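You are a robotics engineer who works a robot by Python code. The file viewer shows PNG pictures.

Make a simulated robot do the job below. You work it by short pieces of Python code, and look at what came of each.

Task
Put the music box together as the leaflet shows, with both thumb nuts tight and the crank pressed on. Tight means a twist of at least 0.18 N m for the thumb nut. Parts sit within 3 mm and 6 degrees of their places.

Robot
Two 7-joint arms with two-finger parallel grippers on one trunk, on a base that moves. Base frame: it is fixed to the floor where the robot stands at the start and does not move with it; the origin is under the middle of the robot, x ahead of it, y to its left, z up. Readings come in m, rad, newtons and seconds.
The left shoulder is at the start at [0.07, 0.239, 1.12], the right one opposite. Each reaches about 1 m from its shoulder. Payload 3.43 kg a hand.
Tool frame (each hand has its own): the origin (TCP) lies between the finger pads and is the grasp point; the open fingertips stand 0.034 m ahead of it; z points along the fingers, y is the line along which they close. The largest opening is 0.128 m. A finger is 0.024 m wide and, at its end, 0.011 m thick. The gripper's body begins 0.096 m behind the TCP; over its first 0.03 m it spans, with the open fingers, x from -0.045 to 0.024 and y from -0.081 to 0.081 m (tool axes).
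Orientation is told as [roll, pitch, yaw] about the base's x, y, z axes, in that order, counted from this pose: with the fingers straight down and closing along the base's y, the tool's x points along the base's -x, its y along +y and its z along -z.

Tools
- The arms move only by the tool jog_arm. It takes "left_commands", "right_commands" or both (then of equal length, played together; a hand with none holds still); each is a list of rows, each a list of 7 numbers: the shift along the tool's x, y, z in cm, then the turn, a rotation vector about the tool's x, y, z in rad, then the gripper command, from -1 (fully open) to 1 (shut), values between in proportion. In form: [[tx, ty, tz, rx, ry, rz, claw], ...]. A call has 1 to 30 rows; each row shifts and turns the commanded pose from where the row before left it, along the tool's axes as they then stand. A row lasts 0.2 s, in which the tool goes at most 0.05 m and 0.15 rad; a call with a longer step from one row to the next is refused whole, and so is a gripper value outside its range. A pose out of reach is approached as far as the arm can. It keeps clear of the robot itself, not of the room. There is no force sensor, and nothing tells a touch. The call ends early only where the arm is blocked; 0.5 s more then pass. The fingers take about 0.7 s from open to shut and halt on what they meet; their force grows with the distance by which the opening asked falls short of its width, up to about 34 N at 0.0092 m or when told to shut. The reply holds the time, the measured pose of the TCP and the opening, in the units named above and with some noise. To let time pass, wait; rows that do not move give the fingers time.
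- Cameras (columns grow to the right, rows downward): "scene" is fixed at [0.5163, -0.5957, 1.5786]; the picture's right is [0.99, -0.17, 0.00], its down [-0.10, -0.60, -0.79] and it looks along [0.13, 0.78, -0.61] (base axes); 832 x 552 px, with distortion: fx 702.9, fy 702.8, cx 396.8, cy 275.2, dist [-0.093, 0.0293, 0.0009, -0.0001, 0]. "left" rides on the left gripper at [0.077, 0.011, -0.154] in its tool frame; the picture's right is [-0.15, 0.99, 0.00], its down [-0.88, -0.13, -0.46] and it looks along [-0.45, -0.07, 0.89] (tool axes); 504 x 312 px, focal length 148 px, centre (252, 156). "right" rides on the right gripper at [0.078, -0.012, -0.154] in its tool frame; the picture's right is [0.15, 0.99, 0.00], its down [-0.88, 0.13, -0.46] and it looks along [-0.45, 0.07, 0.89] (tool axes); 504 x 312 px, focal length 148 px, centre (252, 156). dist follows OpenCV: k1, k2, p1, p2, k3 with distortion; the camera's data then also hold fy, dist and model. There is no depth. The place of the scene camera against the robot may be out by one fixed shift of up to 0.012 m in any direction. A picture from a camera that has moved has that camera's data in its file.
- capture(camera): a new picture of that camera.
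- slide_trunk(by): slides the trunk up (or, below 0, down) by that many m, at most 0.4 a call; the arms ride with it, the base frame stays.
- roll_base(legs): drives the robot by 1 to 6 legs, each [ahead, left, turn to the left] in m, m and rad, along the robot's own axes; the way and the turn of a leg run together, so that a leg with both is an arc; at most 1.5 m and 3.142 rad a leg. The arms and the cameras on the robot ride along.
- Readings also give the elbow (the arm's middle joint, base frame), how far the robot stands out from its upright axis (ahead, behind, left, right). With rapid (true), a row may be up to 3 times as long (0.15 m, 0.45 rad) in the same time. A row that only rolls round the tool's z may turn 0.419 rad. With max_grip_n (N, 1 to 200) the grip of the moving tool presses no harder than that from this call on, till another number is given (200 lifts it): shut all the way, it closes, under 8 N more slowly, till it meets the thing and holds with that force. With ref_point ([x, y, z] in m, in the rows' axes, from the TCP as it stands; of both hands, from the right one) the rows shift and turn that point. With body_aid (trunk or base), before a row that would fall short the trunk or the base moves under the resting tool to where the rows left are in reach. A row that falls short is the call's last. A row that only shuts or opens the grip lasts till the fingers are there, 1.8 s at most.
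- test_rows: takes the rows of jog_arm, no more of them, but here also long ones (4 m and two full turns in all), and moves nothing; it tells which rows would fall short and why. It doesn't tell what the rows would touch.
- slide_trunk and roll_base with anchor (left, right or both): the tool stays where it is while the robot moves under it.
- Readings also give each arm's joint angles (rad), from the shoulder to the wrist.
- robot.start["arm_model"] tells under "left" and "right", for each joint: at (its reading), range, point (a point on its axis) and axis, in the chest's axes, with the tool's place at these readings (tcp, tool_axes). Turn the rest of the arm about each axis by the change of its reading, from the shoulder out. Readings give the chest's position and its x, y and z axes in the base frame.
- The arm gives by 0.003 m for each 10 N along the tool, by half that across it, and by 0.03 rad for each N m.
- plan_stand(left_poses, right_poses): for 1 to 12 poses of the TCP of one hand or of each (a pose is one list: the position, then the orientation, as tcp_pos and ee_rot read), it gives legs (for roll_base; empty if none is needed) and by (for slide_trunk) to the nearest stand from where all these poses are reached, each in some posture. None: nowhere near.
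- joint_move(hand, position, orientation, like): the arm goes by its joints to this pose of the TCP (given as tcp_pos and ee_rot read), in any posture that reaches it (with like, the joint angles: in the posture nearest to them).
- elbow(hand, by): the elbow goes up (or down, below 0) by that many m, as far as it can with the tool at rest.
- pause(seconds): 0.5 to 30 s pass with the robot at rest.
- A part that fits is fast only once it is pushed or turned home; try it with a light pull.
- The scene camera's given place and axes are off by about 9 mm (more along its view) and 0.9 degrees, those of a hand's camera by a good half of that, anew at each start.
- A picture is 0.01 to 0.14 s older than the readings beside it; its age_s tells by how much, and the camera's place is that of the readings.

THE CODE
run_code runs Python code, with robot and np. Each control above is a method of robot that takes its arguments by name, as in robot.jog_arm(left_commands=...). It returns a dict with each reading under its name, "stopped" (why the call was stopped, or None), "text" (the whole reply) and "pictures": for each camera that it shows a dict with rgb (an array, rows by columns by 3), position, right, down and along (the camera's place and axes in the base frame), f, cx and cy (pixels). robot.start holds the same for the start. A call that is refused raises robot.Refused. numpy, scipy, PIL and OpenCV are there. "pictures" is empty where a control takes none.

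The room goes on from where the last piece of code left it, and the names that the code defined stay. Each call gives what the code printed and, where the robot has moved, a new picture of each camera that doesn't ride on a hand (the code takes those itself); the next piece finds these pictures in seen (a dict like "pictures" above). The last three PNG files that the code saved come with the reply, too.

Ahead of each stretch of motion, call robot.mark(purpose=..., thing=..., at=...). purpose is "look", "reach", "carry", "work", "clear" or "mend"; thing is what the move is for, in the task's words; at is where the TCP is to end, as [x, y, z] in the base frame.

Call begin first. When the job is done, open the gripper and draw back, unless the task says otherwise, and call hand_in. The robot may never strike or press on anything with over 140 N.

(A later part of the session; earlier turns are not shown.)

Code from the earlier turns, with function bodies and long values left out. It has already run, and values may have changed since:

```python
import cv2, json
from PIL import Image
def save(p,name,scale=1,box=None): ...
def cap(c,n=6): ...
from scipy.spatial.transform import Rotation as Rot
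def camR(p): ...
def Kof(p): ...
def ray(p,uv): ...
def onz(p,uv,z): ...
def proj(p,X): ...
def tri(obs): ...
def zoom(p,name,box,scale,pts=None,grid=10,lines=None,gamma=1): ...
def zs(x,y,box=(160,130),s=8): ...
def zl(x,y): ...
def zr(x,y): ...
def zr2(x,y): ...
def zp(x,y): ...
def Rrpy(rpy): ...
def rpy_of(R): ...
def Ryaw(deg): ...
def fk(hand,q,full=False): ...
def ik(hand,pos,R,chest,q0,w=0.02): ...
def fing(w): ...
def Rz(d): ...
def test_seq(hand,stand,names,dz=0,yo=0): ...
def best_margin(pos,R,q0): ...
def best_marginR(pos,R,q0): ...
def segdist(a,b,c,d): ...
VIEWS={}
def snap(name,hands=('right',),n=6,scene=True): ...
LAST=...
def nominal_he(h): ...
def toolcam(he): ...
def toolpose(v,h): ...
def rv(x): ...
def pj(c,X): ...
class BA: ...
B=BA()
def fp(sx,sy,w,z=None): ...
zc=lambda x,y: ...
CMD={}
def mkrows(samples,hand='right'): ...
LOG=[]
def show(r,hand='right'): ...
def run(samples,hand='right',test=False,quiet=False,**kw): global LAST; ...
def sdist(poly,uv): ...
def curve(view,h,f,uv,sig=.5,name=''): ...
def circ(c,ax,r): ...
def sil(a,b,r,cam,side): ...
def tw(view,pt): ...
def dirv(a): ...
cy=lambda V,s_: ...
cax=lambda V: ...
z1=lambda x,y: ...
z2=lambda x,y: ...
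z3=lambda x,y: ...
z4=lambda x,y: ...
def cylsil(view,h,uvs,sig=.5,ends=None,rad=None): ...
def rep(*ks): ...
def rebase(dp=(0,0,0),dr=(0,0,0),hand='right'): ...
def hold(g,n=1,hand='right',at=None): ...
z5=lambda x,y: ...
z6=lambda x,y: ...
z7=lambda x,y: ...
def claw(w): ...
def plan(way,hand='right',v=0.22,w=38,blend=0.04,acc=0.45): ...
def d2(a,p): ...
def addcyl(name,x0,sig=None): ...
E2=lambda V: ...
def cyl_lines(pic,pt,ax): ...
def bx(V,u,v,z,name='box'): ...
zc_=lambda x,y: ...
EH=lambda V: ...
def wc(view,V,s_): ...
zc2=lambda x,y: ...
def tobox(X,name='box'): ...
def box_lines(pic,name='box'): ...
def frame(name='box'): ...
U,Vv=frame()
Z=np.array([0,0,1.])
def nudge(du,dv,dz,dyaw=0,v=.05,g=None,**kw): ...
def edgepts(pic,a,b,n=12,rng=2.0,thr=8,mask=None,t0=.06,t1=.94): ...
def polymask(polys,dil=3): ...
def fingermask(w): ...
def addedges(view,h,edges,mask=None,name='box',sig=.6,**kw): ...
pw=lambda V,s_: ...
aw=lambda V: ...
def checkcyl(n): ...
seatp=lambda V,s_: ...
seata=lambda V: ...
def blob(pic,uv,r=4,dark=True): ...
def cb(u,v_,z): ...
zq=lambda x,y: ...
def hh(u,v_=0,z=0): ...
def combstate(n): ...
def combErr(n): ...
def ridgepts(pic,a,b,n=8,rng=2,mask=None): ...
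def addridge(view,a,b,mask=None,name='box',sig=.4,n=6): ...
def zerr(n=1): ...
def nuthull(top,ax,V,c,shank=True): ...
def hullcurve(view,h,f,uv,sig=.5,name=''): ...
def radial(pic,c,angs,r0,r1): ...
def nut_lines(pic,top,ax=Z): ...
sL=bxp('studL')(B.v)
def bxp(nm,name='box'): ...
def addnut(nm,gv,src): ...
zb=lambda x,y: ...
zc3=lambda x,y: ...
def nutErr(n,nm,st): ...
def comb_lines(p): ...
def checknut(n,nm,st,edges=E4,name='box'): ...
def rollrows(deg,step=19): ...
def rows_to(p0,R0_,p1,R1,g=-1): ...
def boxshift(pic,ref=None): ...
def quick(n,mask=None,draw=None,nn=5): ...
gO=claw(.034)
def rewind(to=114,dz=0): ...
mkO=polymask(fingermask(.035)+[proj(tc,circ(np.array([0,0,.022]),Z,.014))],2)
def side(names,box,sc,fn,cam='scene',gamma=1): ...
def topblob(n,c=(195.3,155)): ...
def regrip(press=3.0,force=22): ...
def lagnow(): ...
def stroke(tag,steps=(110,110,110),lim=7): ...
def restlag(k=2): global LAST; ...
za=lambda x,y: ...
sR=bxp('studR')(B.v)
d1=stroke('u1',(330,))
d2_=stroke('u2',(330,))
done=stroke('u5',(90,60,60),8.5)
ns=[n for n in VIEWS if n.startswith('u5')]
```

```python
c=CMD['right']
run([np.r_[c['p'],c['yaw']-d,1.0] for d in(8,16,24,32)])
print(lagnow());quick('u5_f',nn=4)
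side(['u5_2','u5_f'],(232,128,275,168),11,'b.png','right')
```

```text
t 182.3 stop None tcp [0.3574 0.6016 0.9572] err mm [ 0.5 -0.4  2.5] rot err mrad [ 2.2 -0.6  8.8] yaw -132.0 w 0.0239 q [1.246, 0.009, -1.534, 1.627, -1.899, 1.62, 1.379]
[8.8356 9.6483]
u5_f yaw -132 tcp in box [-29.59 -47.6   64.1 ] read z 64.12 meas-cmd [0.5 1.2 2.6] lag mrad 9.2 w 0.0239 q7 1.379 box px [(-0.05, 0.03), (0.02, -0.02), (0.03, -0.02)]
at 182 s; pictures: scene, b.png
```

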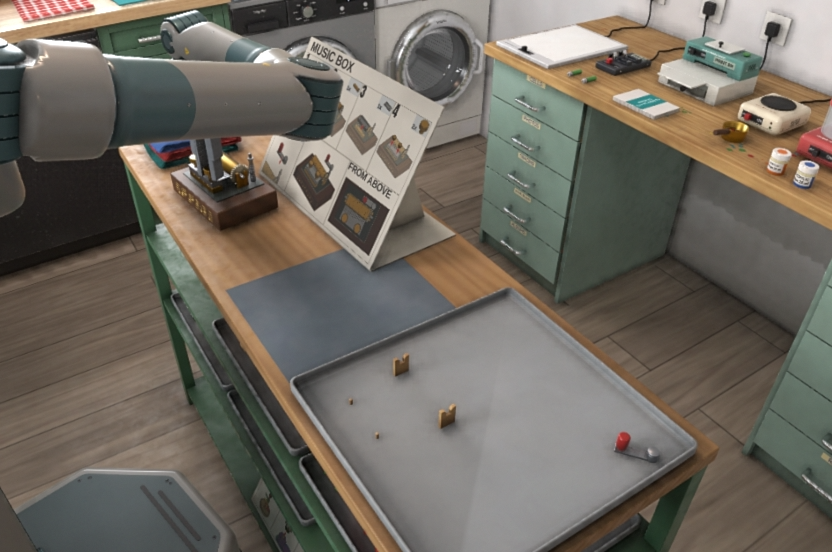

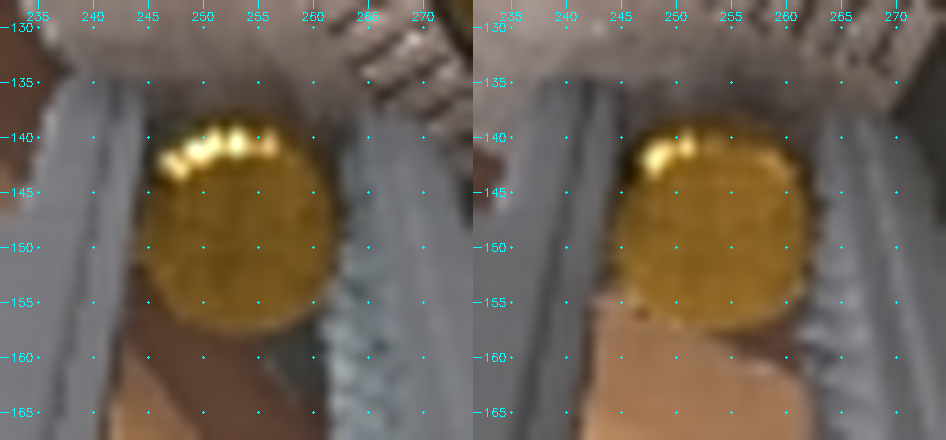

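```python
def nut_top_z(n,st):
    p=B.pic(n,'scene');im=p['rgb'][...,1].astype(float);zs_=[]
    c0=bxp(st)(B.v)
    def low(z,x):
        q=proj(p,circ(np.array([c0[0],c0[1],z]),Z,.0118));q=q[q[:,1]>q[:,1].mean()-1];q=q[np.argsort(q[:,0])];return np.interp(x,q[:,0],q[:,1])
    cx=proj(p,[c0[0],c0[1],.94])[0]
    for x in range(int(round(cx[0]))-2,int(round(cx[0]))+4):
        y0=int(round(low(.94,x)));col=im[y0-2:y0+4,x];y=y0-2-.5+np.clip((col-col[-2:].mean())/(255-col[-2:].mean()),0,1).sum()
        a,b=low(.935,x),low(.945,x);zs_.append(.935+.01*(y-a)/(b-a))
    return round(np.mean(zs_)*1000,2)
print([nut_top_z(n,'studL') for n in('onNut1b','open1','open2','open3','open4','preNut2','gripNut2')])
print([nut_top_z(n,'studR') for n in('u0','uopen1','uopen2','uopen3','uopen4')])
for c,r in LOG[-60:]:
    if c['g']==1.0 and c['p'][2]<.962 and c['p'][1]>.5:
        R=Rrpy(r['right_ee_rot']);print(r['clock'],round(c['yaw']),(Rot.from_matrix(R@c['R'].T).as_rotvec()*1000).round(1),r['right_grip_width'],r['right_elbow'][2],r['right_joint angles'])
```

```text
[np.float64(941.34), np.float64(940.94), np.float64(939.86), np.float64(939.19), np.float64(938.6), np.float64(938.09), np.float64(938.1)]
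[np.float64(941.94), np.float64(941.15), np.float64(940.34), np.float64(939.4), np.float64(938.37)]
50.4 31 [-4.1 -4.8  0.7] 0.0954 1.2935 [1.525, -0.105, -1.861, 1.532, -1.611, 1.29, -1.417]
51.5 31 [-0.2 -3.6  1.7] 0.0954 1.2833 [1.503, -0.105, -1.874, 1.52, -1.63, 1.272, -1.422]
67.3 114 [ 1.6 -3.7 -0.7] 0.024 1.2885 [1.513, -0.166, -1.843, 1.45, -1.604, 1.302, -2.88]
67.7 114 [-0.2 -4.5 -0.7] 0.024 1.2868 [1.513, -0.168, -1.843, 1.447, -1.602, 1.304, -2.883]
69.8 -6 [-5.6 -5.5  2.7] 0.024 1.2834 [1.504, -0.168, -1.829, 1.436, -1.604, 1.325, -0.801]
71.6 -111 [-4.5 -0.4 -2.7] 0.0239 1.2752 [1.464, -0.161, -1.801, 1.433, -1.644, 1.347, 1.031]
73.5 -216 [-0.8  0.6  0.7] 0.0239 1.2555 [1.417, -0.148, -1.74, 1.438, -1.705, 1.405, 2.861]
79.8 114 [-2.7 -1.2  0.3] 0.0241 1.287 [1.499, -0.169, -1.843, 1.436, -1.611, 1.304, -2.892]
81.8 4 [-6.8 -3.5  2.2] 0.0241 1.2831 [1.487, -0.168, -1.827, 1.431, -1.623, 1.326, -0.977]
83.6 -106 [-9.2  0.6  0.1] 0.0241 1.2733 [1.457, -0.159, -1.794, 1.431, -1.653, 1.358, 0.941]
85.4 -216 [-4.2 -0.7  1.7] 0.0239 1.2516 [1.4, -0.148, -1.724, 1.435, -1.723, 1.424, 2.855]
91.1 114 [-0.8  1.8 -0.7] 0.0237 1.2873 [1.496, -0.168, -1.843, 1.435, -1.611, 1.302, -2.894]
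92.9 4 [-5.6 -5.4  2.2] 0.0237 1.2837 [1.489, -0.168, -1.831, 1.433, -1.623, 1.321, -0.976]
94.8 -106 [-8.   1.2  0.1] 0.0237 1.2688 [1.449, -0.157, -1.784, 1.433, -1.662, 1.367, 0.941]
96.6 -216 [-4.9  3.5  2.7] 0.0237 1.2494 [1.388, -0.148, -1.721, 1.428, -1.731, 1.424, 2.848]
102.1 114 [-3.1 -0.3  0.3] 0.0242 1.2879 [1.492, -0.171, -1.852, 1.429, -1.613, 1.297, -2.897]
104.0 4 [-2.8 -2.2  3.2] 0.0242 1.2836 [1.464, -0.166, -1.831, 1.426, -1.646, 1.321, -0.981]
105.9 -106 [-5.6 -1.5  5.1] 0.0242 1.2649 [1.415, -0.155, -1.772, 1.422, -1.698, 1.381, 0.93]
107.7 -216 [-4.3  4.3 -0.3] 0.0242 1.2398 [1.347, -0.145, -1.682, 1.424, -1.778, 1.461, 2.84]
113.4 110 [-3.2 -0.1 -0.9] 0.0242 1.2879 [1.482, -0.171, -1.854, 1.424, -1.621, 1.293, -2.824]
114.9 30 [-4.6 -6.1  0.4] 0.0242 1.2817 [1.463, -0.168, -1.829, 1.424, -1.651, 1.325, -1.428]
116.5 -50 [-0.2 -2.8  2.7] 0.0242 1.2702 [1.426, -0.159, -1.799, 1.422, -1.689, 1.347, -0.038]
117.9 -130 [-0.4 -3.6  9.9] 0.0237 1.2554 [1.379, -0.15, -1.742, 1.421, -1.745, 1.405, 1.34]
120.3 -154 [-0.5 -3.6  8.8] 0.0237 1.2465 [1.361, -0.147, -1.719, 1.421, -1.766, 1.428, 1.754]
138.3 114 [-2.1  2.3  1.3] 0.0231 1.2693 [1.456, -0.007, -1.773, 1.628, -1.702, 1.375, -2.852]
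142.2 -216 [-4.4  0.7  8.7] 0.0233 1.144 [1.124, -0.009, -1.377, 1.621, -2.016, 1.772, 2.782]
147.8 114 [-2.1  2.3  3.3] 0.0237 1.2765 [1.475, -0.016, -1.799, 1.62, -1.681, 1.349, -2.854]
151.8 -216 [ 2.1 -4.   6.7] 0.0237 1.1445 [1.119, -0.009, -1.377, 1.623, -2.025, 1.772, 2.782]
157.5 114 [-2.6  1.   3.3] 0.0237 1.2772 [1.475, -0.016, -1.805, 1.621, -1.682, 1.346, -2.854]
161.4 -216 [-2.  -1.   5.7] 0.0237 1.1446 [1.129, -0.007, -1.379, 1.625, -2.014, 1.77, 2.789]
167.0 114 [-3.1 -0.3 -0.7] 0.0239 1.2764 [1.477, -0.016, -1.801, 1.621, -1.679, 1.347, -2.85]
169.4 -46 [-3.5  0.8  3.8] 0.0239 1.2316 [1.365, 0.003, -1.667, 1.621, -1.78, 1.485, -0.084]
171.8 -216 [-0.2  1.4 -1.3] 0.0239 1.1408 [1.108, -0.01, -1.365, 1.62, -2.035, 1.78, 2.78]
177.2 110 [-0.9 -0.3 -0.9] 0.0239 1.2759 [1.47, -0.017, -1.805, 1.62, -1.688, 1.344, -2.78]
178.8 20 [ 0.5  4.4 -0.1] 0.0239 1.255 [1.412, -0.002, -1.735, 1.621, -1.74, 1.414, -1.22]
180.0 -40 [2.7 1.7 2.1] 0.0239 1.2322 [1.354, 0.007, -1.662, 1.627, -1.796, 1.487, -0.188]
181.0 -100 [ 1.3 -4.3 10.3] 0.0239 1.2044 [1.29, 0.007, -1.585, 1.627, -1.859, 1.567, 0.834]
182.3 -132 [ 2.2 -0.6  8.8] 0.0239 1.1873 [1.246, 0.009, -1.534, 1.627, -1.899, 1.62, 1.379]
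at 182 s; pictures: none, as the robot has not moved
```

```python
c=CMD['right']
run([np.r_[c['p'],c['yaw']-d,1.0] for d in(8,16,24,32,40)])
print(lagnow());quick('u5_g',nn=4)
side(['u5_2','u5_f','u5_g'],(232,128,275,168),11,'b.png','right')
```

```text
t 183.7 stop None tcp [0.3577 0.6016 0.9558] err mm [ 0.8 -0.4  1.1] rot err mrad [ 1.4 -2.8  8. ] yaw -172.0 w 0.0238 q [1.183, 0.003, -1.461, 1.625, -1.958, 1.688, 2.049]
[7.9678 7.8658]
u5_g yaw -172 tcp in box [-29.77 -46.68  63.01] read z 62.53 meas-cmd [1.4 1.5 1.5] lag mrad 7.9 w 0.0238 q7 2.049 box px [(-0.05, 0.04), (0.05, -0.0), (0.01, -0.03)]
at 184 s; pictures: scene, b.png
```

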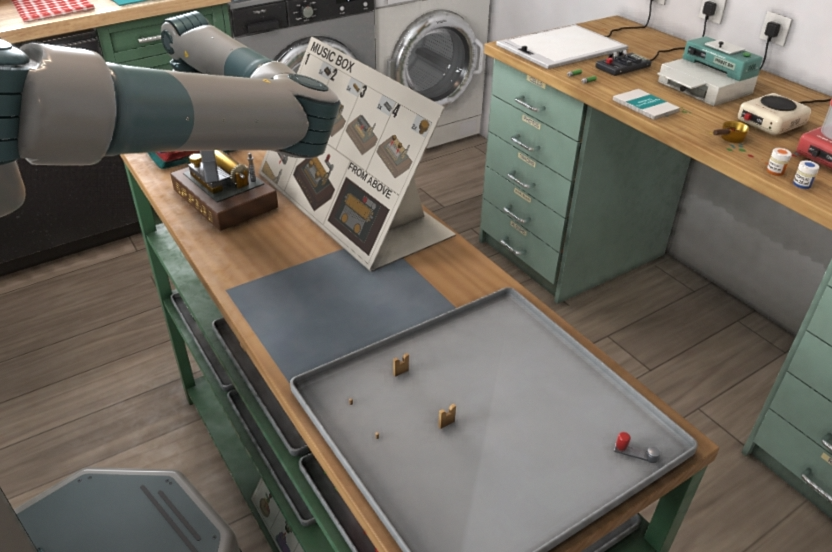

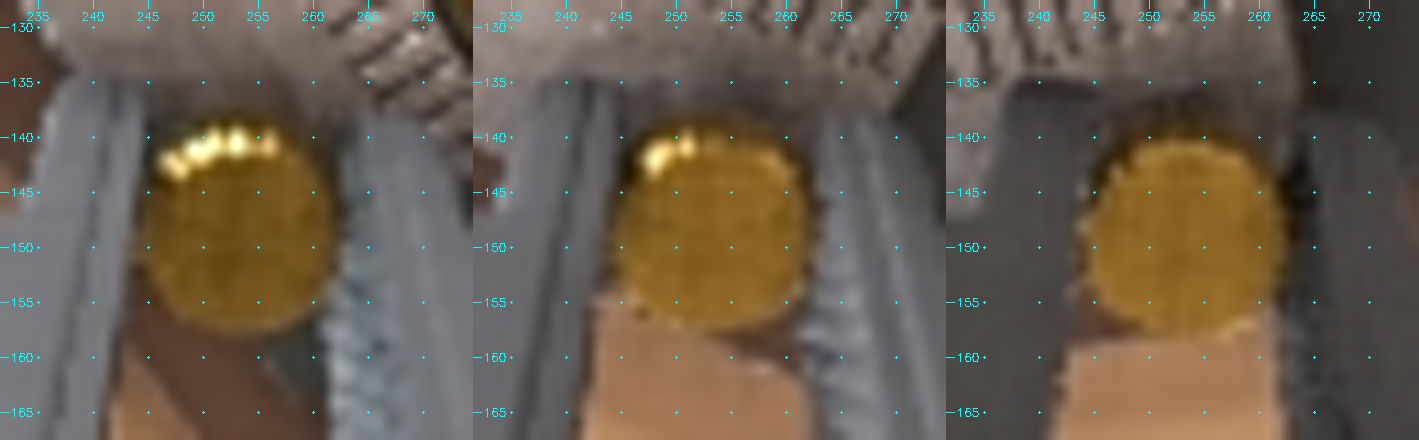

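```python
c=CMD['right']
run([np.r_[c['p'],c['yaw'],1.0]]*2+[np.r_[c['p'],c['yaw']-d,1.0] for d in(5,10,15)],max_grip_n=200)
print(lagnow());quick('u5_h',nn=4)
```

```text
t 185.0 stop None tcp [0.3575 0.6016 0.9558] err mm [ 0.6 -0.4  1.1] rot err mrad [ 2.6 -3.3 13.6] yaw -187.0 w 0.0233 q [1.159, 0.002, -1.431, 1.627, -1.986, 1.716, 2.293]
[13.5849 15.8784]
u5_h yaw -187 tcp in box [-29.87 -46.96  62.96] read z 62.50 meas-cmd [1.2 1.3 1.5] lag mrad 14.7 w 0.0233 q7 2.293 box px [(-0.08, 0.03), (0.01, -0.05), (0.01, -0.01)]
at 185 s; pictures: scene
```

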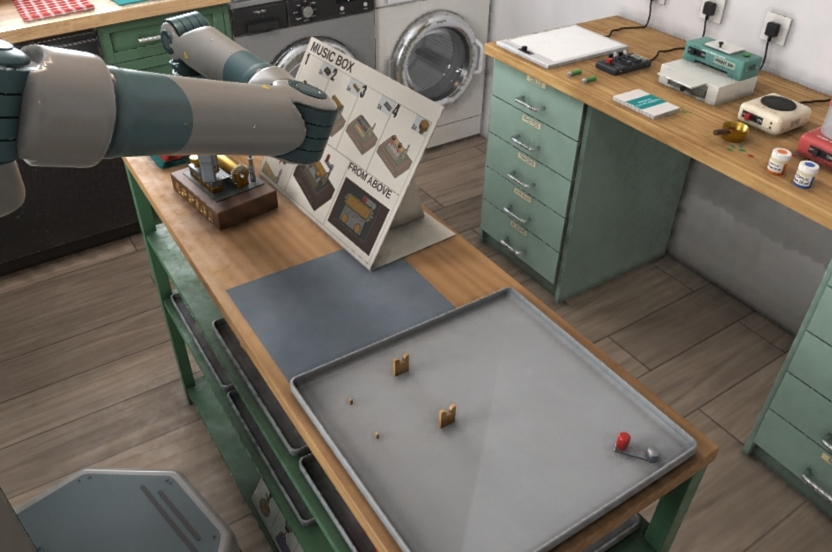

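```python
c=CMD['right'];p0=c['p']+[0,0,.002];y0=c['yaw']
run([np.r_[p0,y0,1.0],np.r_[p0,y0,gO]],quiet=True)
pL=np.array([0.3243,0.6538,0.9575])
robot.mark(purpose='reach',thing='thumb nut',at=[float(sL[0]),float(sL[1]),0.957])
sm=plan([([p0[0],p0[1],0.987],y0+12,gO),([pL[0],pL[1],0.987],-128,gO),(pL,-116,gO)],blend=.012,v=.12,w=36)
print(np.array(sm))
run(sm)
quick('nip0',mkO,nn=4,draw='a.png')
side(['nip0'],(228,124,279,172),16,'b.png','right')
```

```text
[[   0.3569    0.602     0.9634 -184.3803    0.4688]
 [   0.3569    0.6021    0.9797 -177.8655    0.4688]
 [   0.3542    0.6064    0.987  -171.0231    0.4688]
 [   0.3494    0.6139    0.987  -164.1806    0.4688]
 [   0.3447    0.6215    0.987  -157.3382    0.4688]
 [   0.3399    0.629     0.987  -150.4958    0.4688]
 [   0.3352    0.6366    0.987  -143.6534    0.4688]
 [   0.3304    0.6441    0.987  -136.811     0.4688]
 [   0.3258    0.6514    0.9865 -129.9686    0.4688]
 [   0.3243    0.6538    0.975  -123.1261    0.4688]
 [   0.3243    0.6538    0.9621 -117.8591    0.4688]
 [   0.3243    0.6538    0.9575 -116.        0.4688]]
t 188.6 stop None tcp [0.3231 0.6524 0.957 ] err mm [-1.2 -1.4 -0.5] rot err mrad [-5.3 -1.8 -1.4] yaw -116.0 w 0.0341 q [1.269, -0.14, -1.557, 1.442, -1.876, 1.59, 1.08]
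nip0 yaw -116 tcp in box [ 30.3  -50.05  61.95] read z 63.78 meas-cmd [ 0.4 -0.4 -2.3] lag mrad -0.5 w 0.0341 q7 1.08 box px [(-0.01, -0.04), (0.01, -0.01), (-0.05, -0.08)]
at 189 s; pictures: scene, a.png, b.png
```

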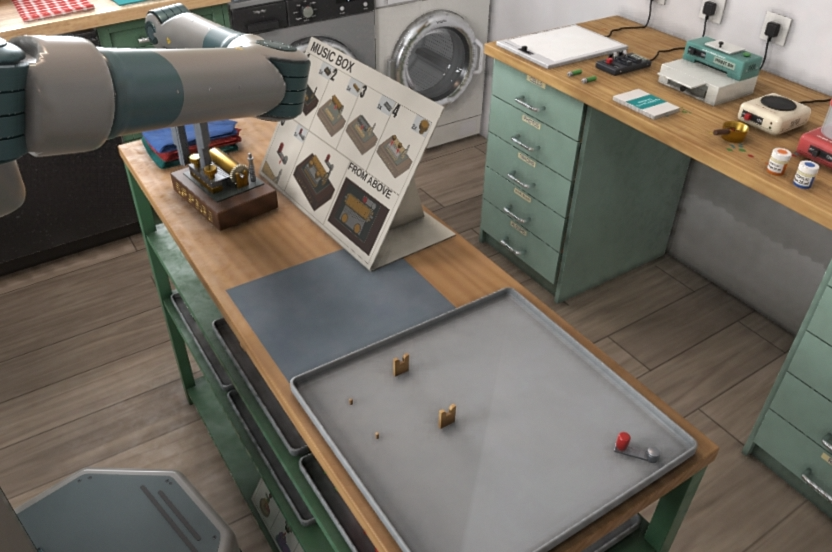

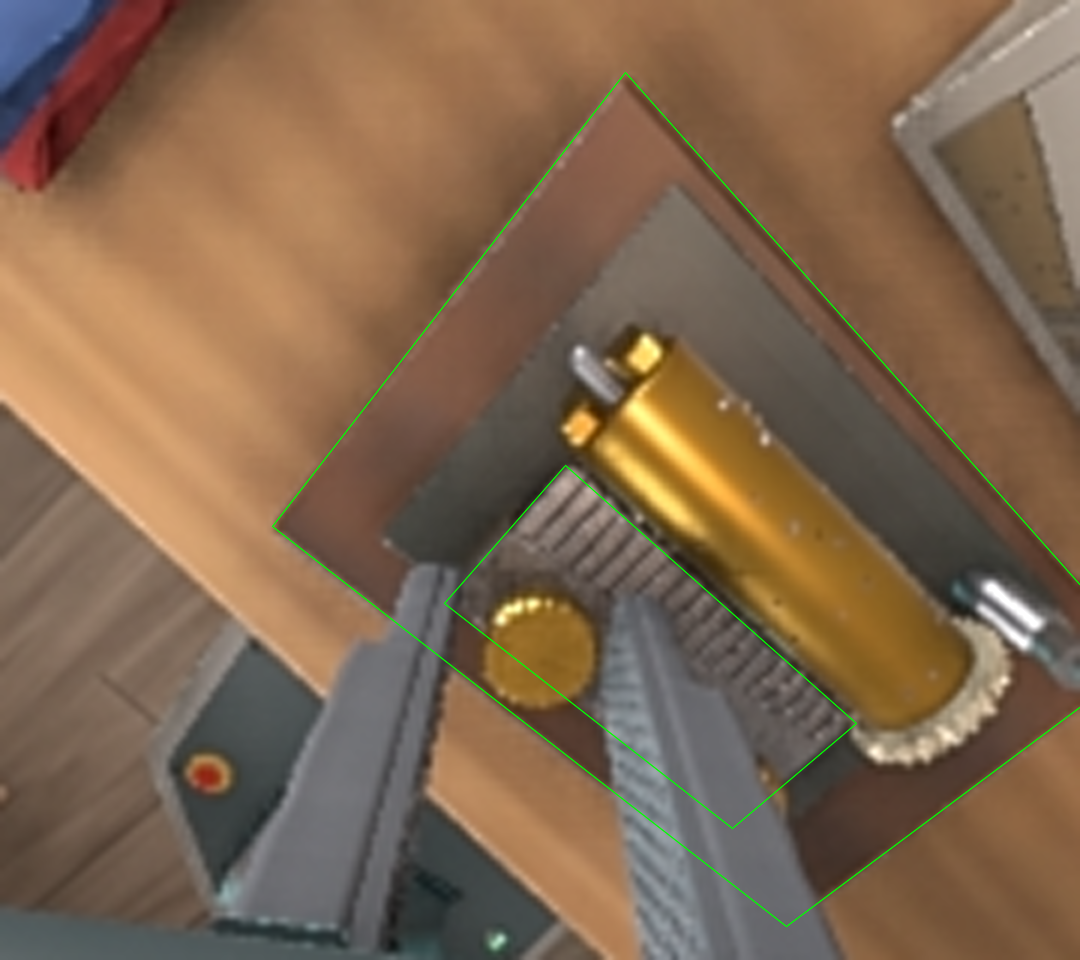

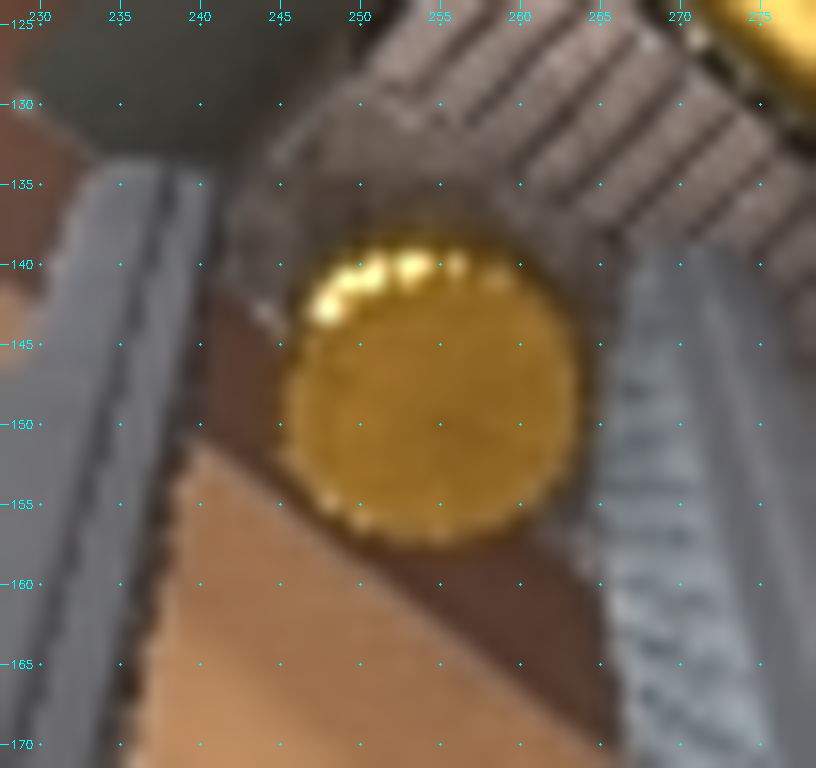

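```python
robot.mark(purpose='work',thing='thumb nut',at=[float(sL[0]),float(sL[1]),0.957])
c=CMD['right'];p1=c['p']+(2.0*Vv-0.2*U)/1000;p2=p1-[0,0,.0035];y=c['yaw']
run([np.r_[p1,y,gO],np.r_[p1,y,1.0],np.r_[p1,y,1.0],np.r_[p2,y,1.0]]+[np.r_[p2,y-d,1.0] for d in(7,14,21,27)])
print(lagnow());quick('nip1',nn=4)
side(['nip1'],(228,124,279,172),16,'b.png','right')
```

```text
t 191.0 stop None tcp [0.327  0.6535 0.9562] err mm [ 0.9 -1.2  2.2] rot err mrad [-0.8 -0.6  6.8] yaw -143.0 w 0.0234 q [1.237, -0.14, -1.518, 1.435, -1.915, 1.621, 1.524]
[6.8208 8.7246]
nip1 yaw -143 tcp in box [ 30.4  -46.94  62.7 ] read z 62.60 meas-cmd [1.2 0.4 2. ] lag mrad 7.8 w 0.0234 q7 1.524 box px [(0.0, 0.0), (-0.05, -0.04), (0.01, -0.03)]
at 191 s; pictures: scene, b.png
```

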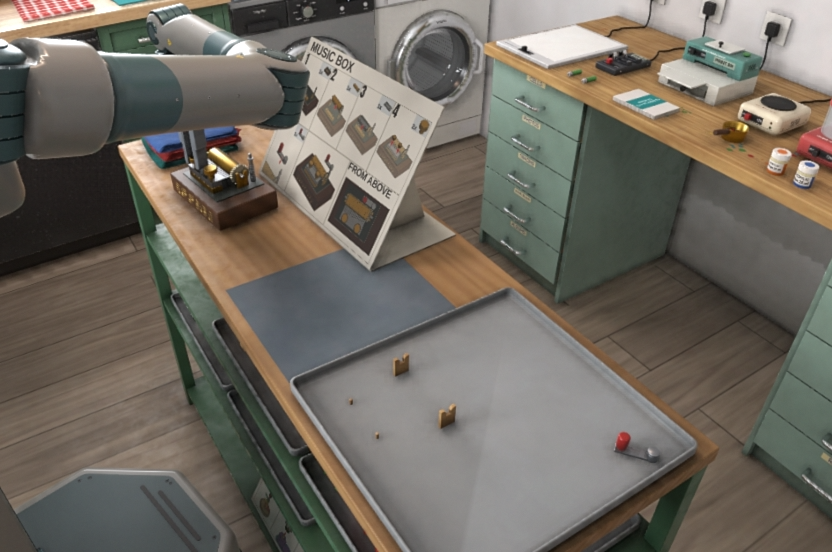

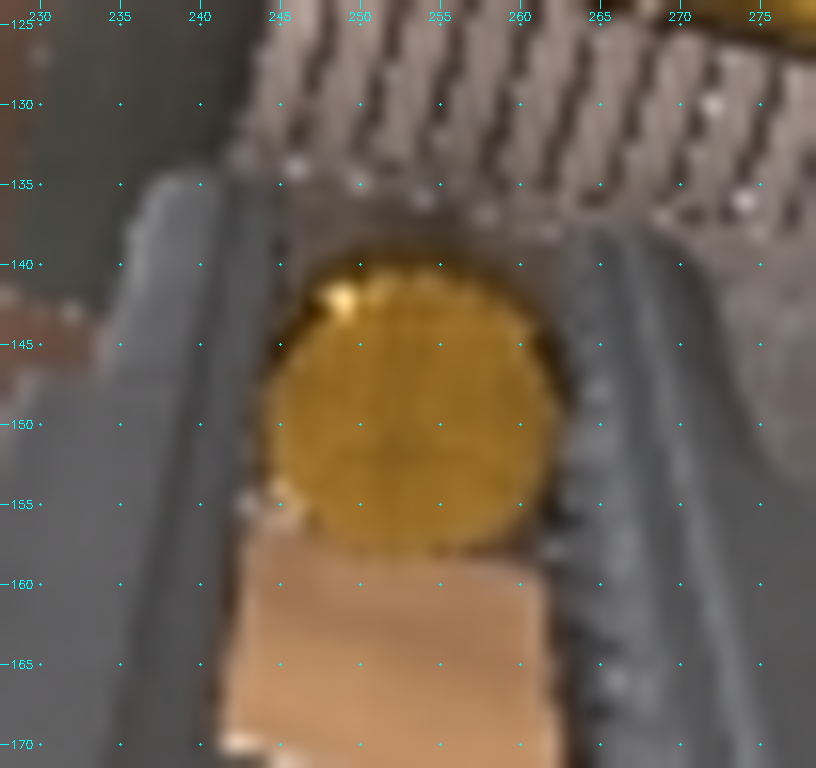

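```python
ps=B.pic('hovNut2','scene');zq=lambda x,y:zs(x,y,(600,420),14)
print('knob',B.v['knob'],'tray z',B.v['nut1'][2]-B.v['nuts'][1])
for z in(.866,.869,.872):print('hub top',onz(ps,zq(745,440),z))
print('hub front bottom',onz(ps,zq(748,600),.8545),'arm corner',onz(ps,zq(200,445),.8545),onz(ps,zq(665,575),.8545))
a,b=onz(ps,zq(740,755),.868),onz(ps,zq(1110,515),.868);print('rim',a,b,np.degrees(np.arctan2(*(b-a)[[1,0]])))
h=onz(ps,zq(745,440),.869);d=(b-a)/np.linalg.norm(b-a);print('hub to rim top',np.cross(d,h-a)[2])
zoom(ps,'a.png',(595,415,705,485),10)
ims=[]
for n in('onNut1b','hovNut1','t1_1','t2_2','onNut2b','hovNut2','combDone','cylDone','inCyl2','u4_1','u5_1','t5_1'):
    p=B.pic(n,'right') if (n,'right') in B.tp else None
    if p is None:
        p0_,R0_=toolpose(VIEWS[n],'right');t,Rc=B.he('right');C=Rc@R0_.T;p=dict(position=p0_+R0_@t,right=C[0],down=C[1],along=C[2],f=147.9,cx=252.,cy=156.,rgb=VIEWS[n]['right']['rgb'])
    q=proj(p,bxp('shaft')(B.v))[0].round().astype(int)
    if 16<q[0]<488 and 16<q[1]<296:
        im=cv2.resize(p['rgb'][q[1]-14:q[1]+15,q[0]-14:q[0]+15],None,fx=11,fy=11,interpolation=cv2.INTER_CUBIC).copy();cv2.putText(im,n,(4,14),0,.5,(0,255,255),1);ims.append(im)
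while len(ims)%4:ims.append(ims[0]*0)
Image.fromarray(np.concatenate([np.concatenate(ims[i:i+4],1) for i in range(0,len(ims),4)],0)).save('b.png')
zoom(B.pic('cylDone','scene'),'c.png',(238,146,264,186),24,grid=5)
```

```text
knob [ 0.9    -0.0817  0.8802] tray z 0.8544045627810951
hub top [ 0.9346 -0.1003  0.866 ]
hub top [ 0.9329 -0.1024  0.869 ]
hub top [ 0.9312 -0.1045  0.872 ]
hub front bottom [ 0.9337 -0.1094  0.8545] arm corner [ 0.8907 -0.084   0.8545] [ 0.9273 -0.1054  0.8545]
rim [ 0.9182 -0.1342  0.868 ] [ 0.9629 -0.1155  0.868 ] 22.71894003706952
hub to rim top 0.0236256948947231
at 191 s; pictures: a.png, b.png, c.png
```

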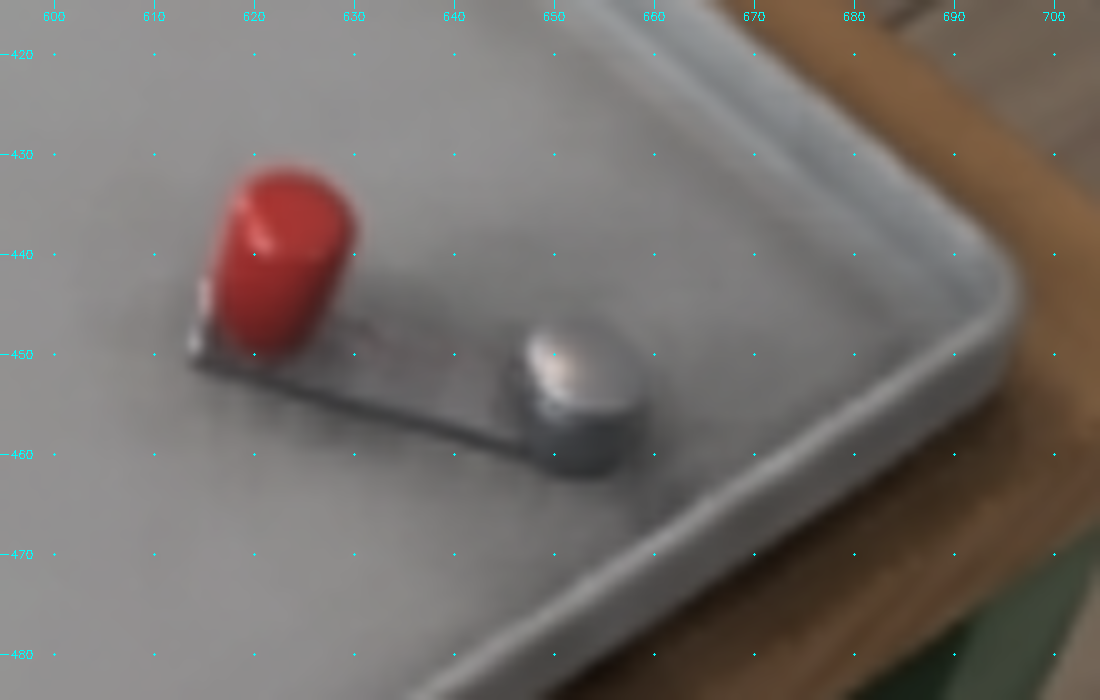

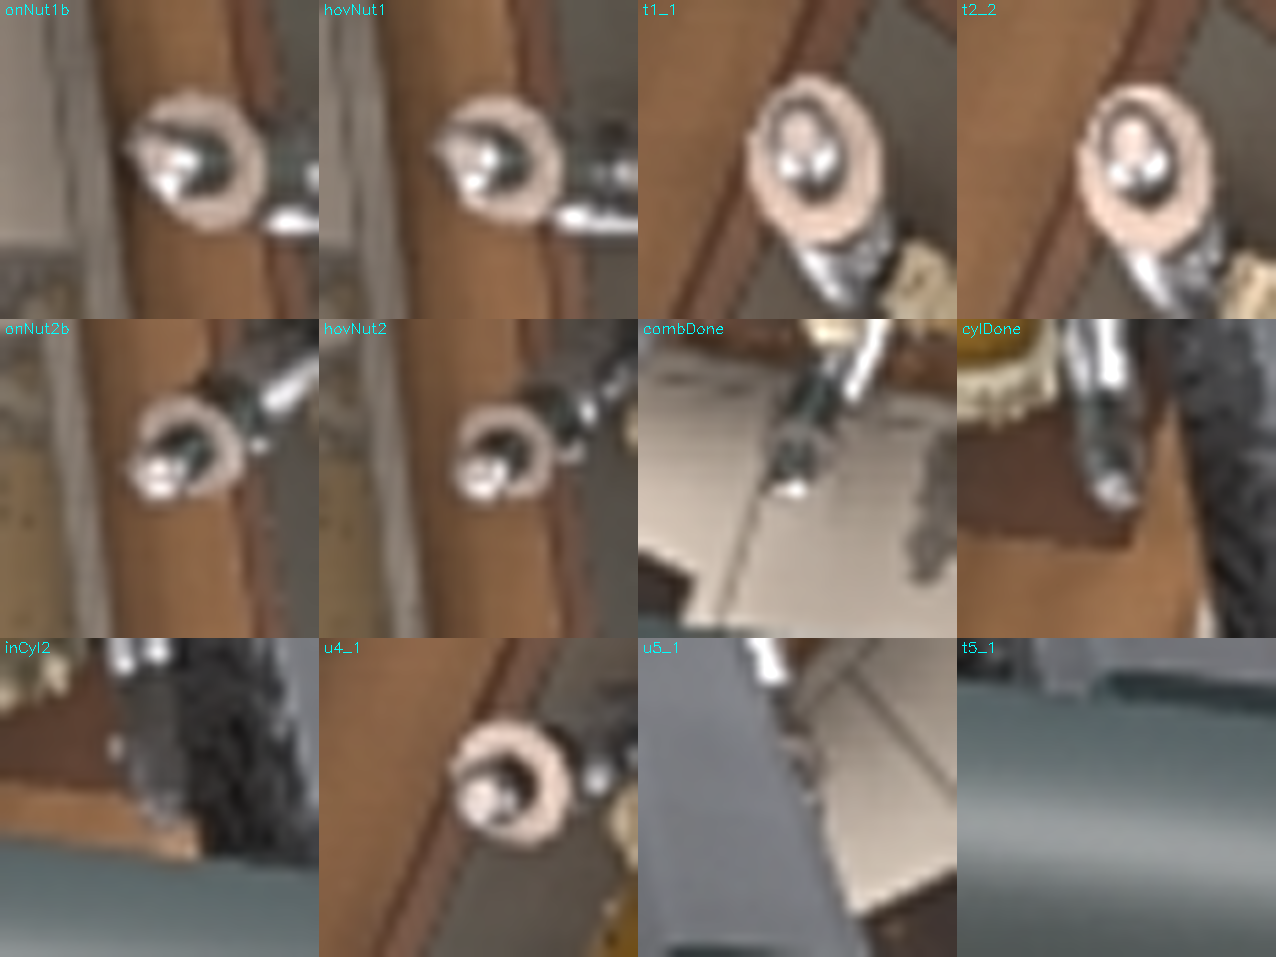

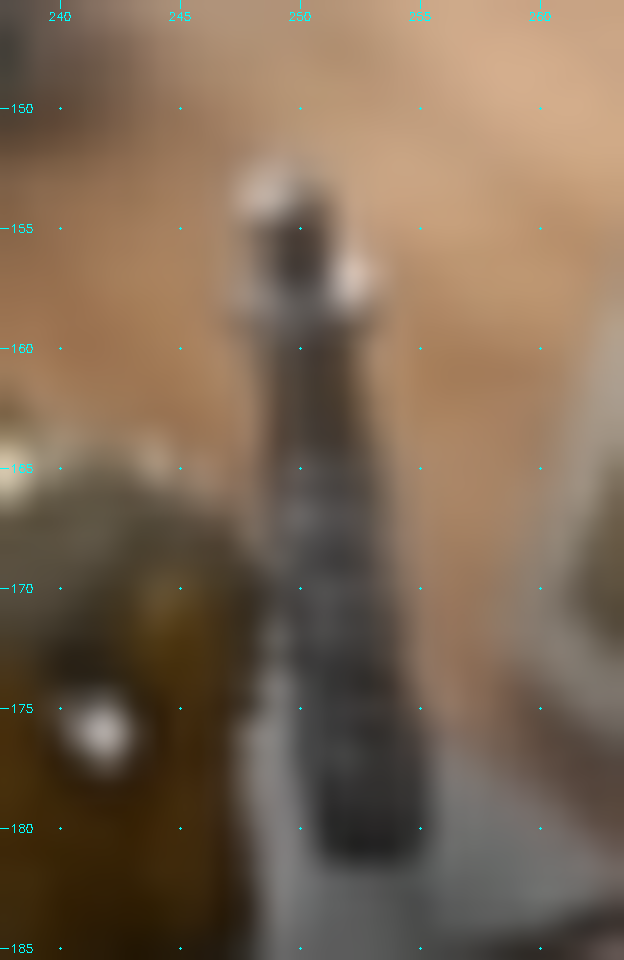

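```python
c=CMD['right'];p0=c['p']+[0,0,.003];y0=c['yaw'];g4=claw(.026)
hub=np.array([0.933,-0.1024,0.869]);gp=hub+.004*dirv(np.radians(148))
way=[([p0[0],p0[1],1.025],y0+6,gO),([0.49,0.36,1.04],-105,gO),([0.72,0.09,1.02],-62,g4),([gp[0],gp[1],0.985],-32,g4),([gp[0],gp[1],0.935],-32,g4)]
sm=plan(way,blend=.045)
run(sm+[np.r_[gp[:2],0.892,-32,g4]],test=True)
```

```text
every row is in reach 29
at 191 s; pictures: scene
```

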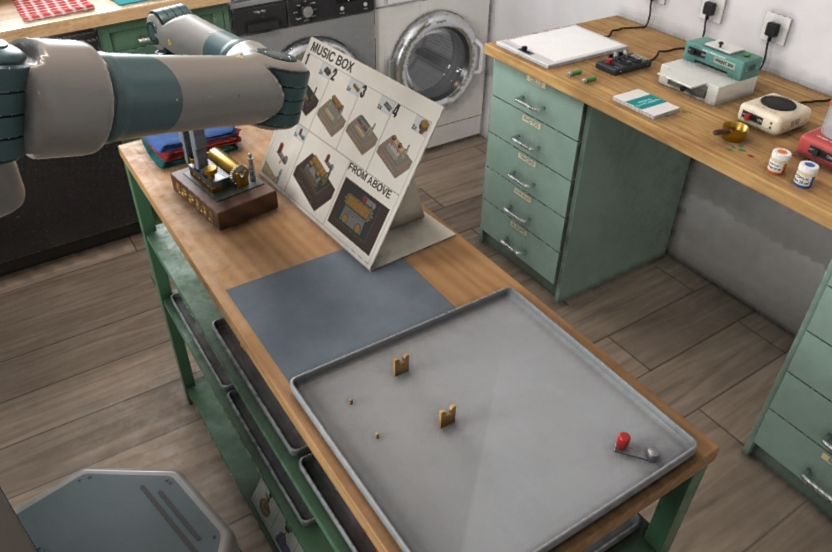

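```python
robot.mark(purpose='clear',thing='thumb nut',at=[float(p0[0]),float(p0[1]),1.02])
run([np.r_[p0,y0,1.0],np.r_[p0,y0,gO]],quiet=True)
robot.mark(purpose='reach',thing='crank',at=[float(gp[0]),float(gp[1]),0.892])
run(plan(way,blend=.045));print(LAST['right_elbow'],LAST['trunk travel left (down, up)'])
v=snap('preCrank',n=8)
p=B.pic('preCrank','right');save(p,'r.png',3);zoom(p,'a.png',(215,95,295,180),12)
zoom(v['scene'],'b.png',(590,385,705,485),10)
```

```text
t 198.8 stop None tcp [ 0.9305 -0.1026  0.9353] err mm [ 0.9 -2.3  0.3] rot err mrad [-0.6  2.8 -1.5] yaw -32.0 w 0.0266 q [1.148, 1.129, -1.321, 0.737, -1.59, 1.349, -2.374]
[0.6001, -0.1376, 1.2467] [-0.805, 0.135]
at 199 s; pictures: scene, r.png, a.png, b.png
```

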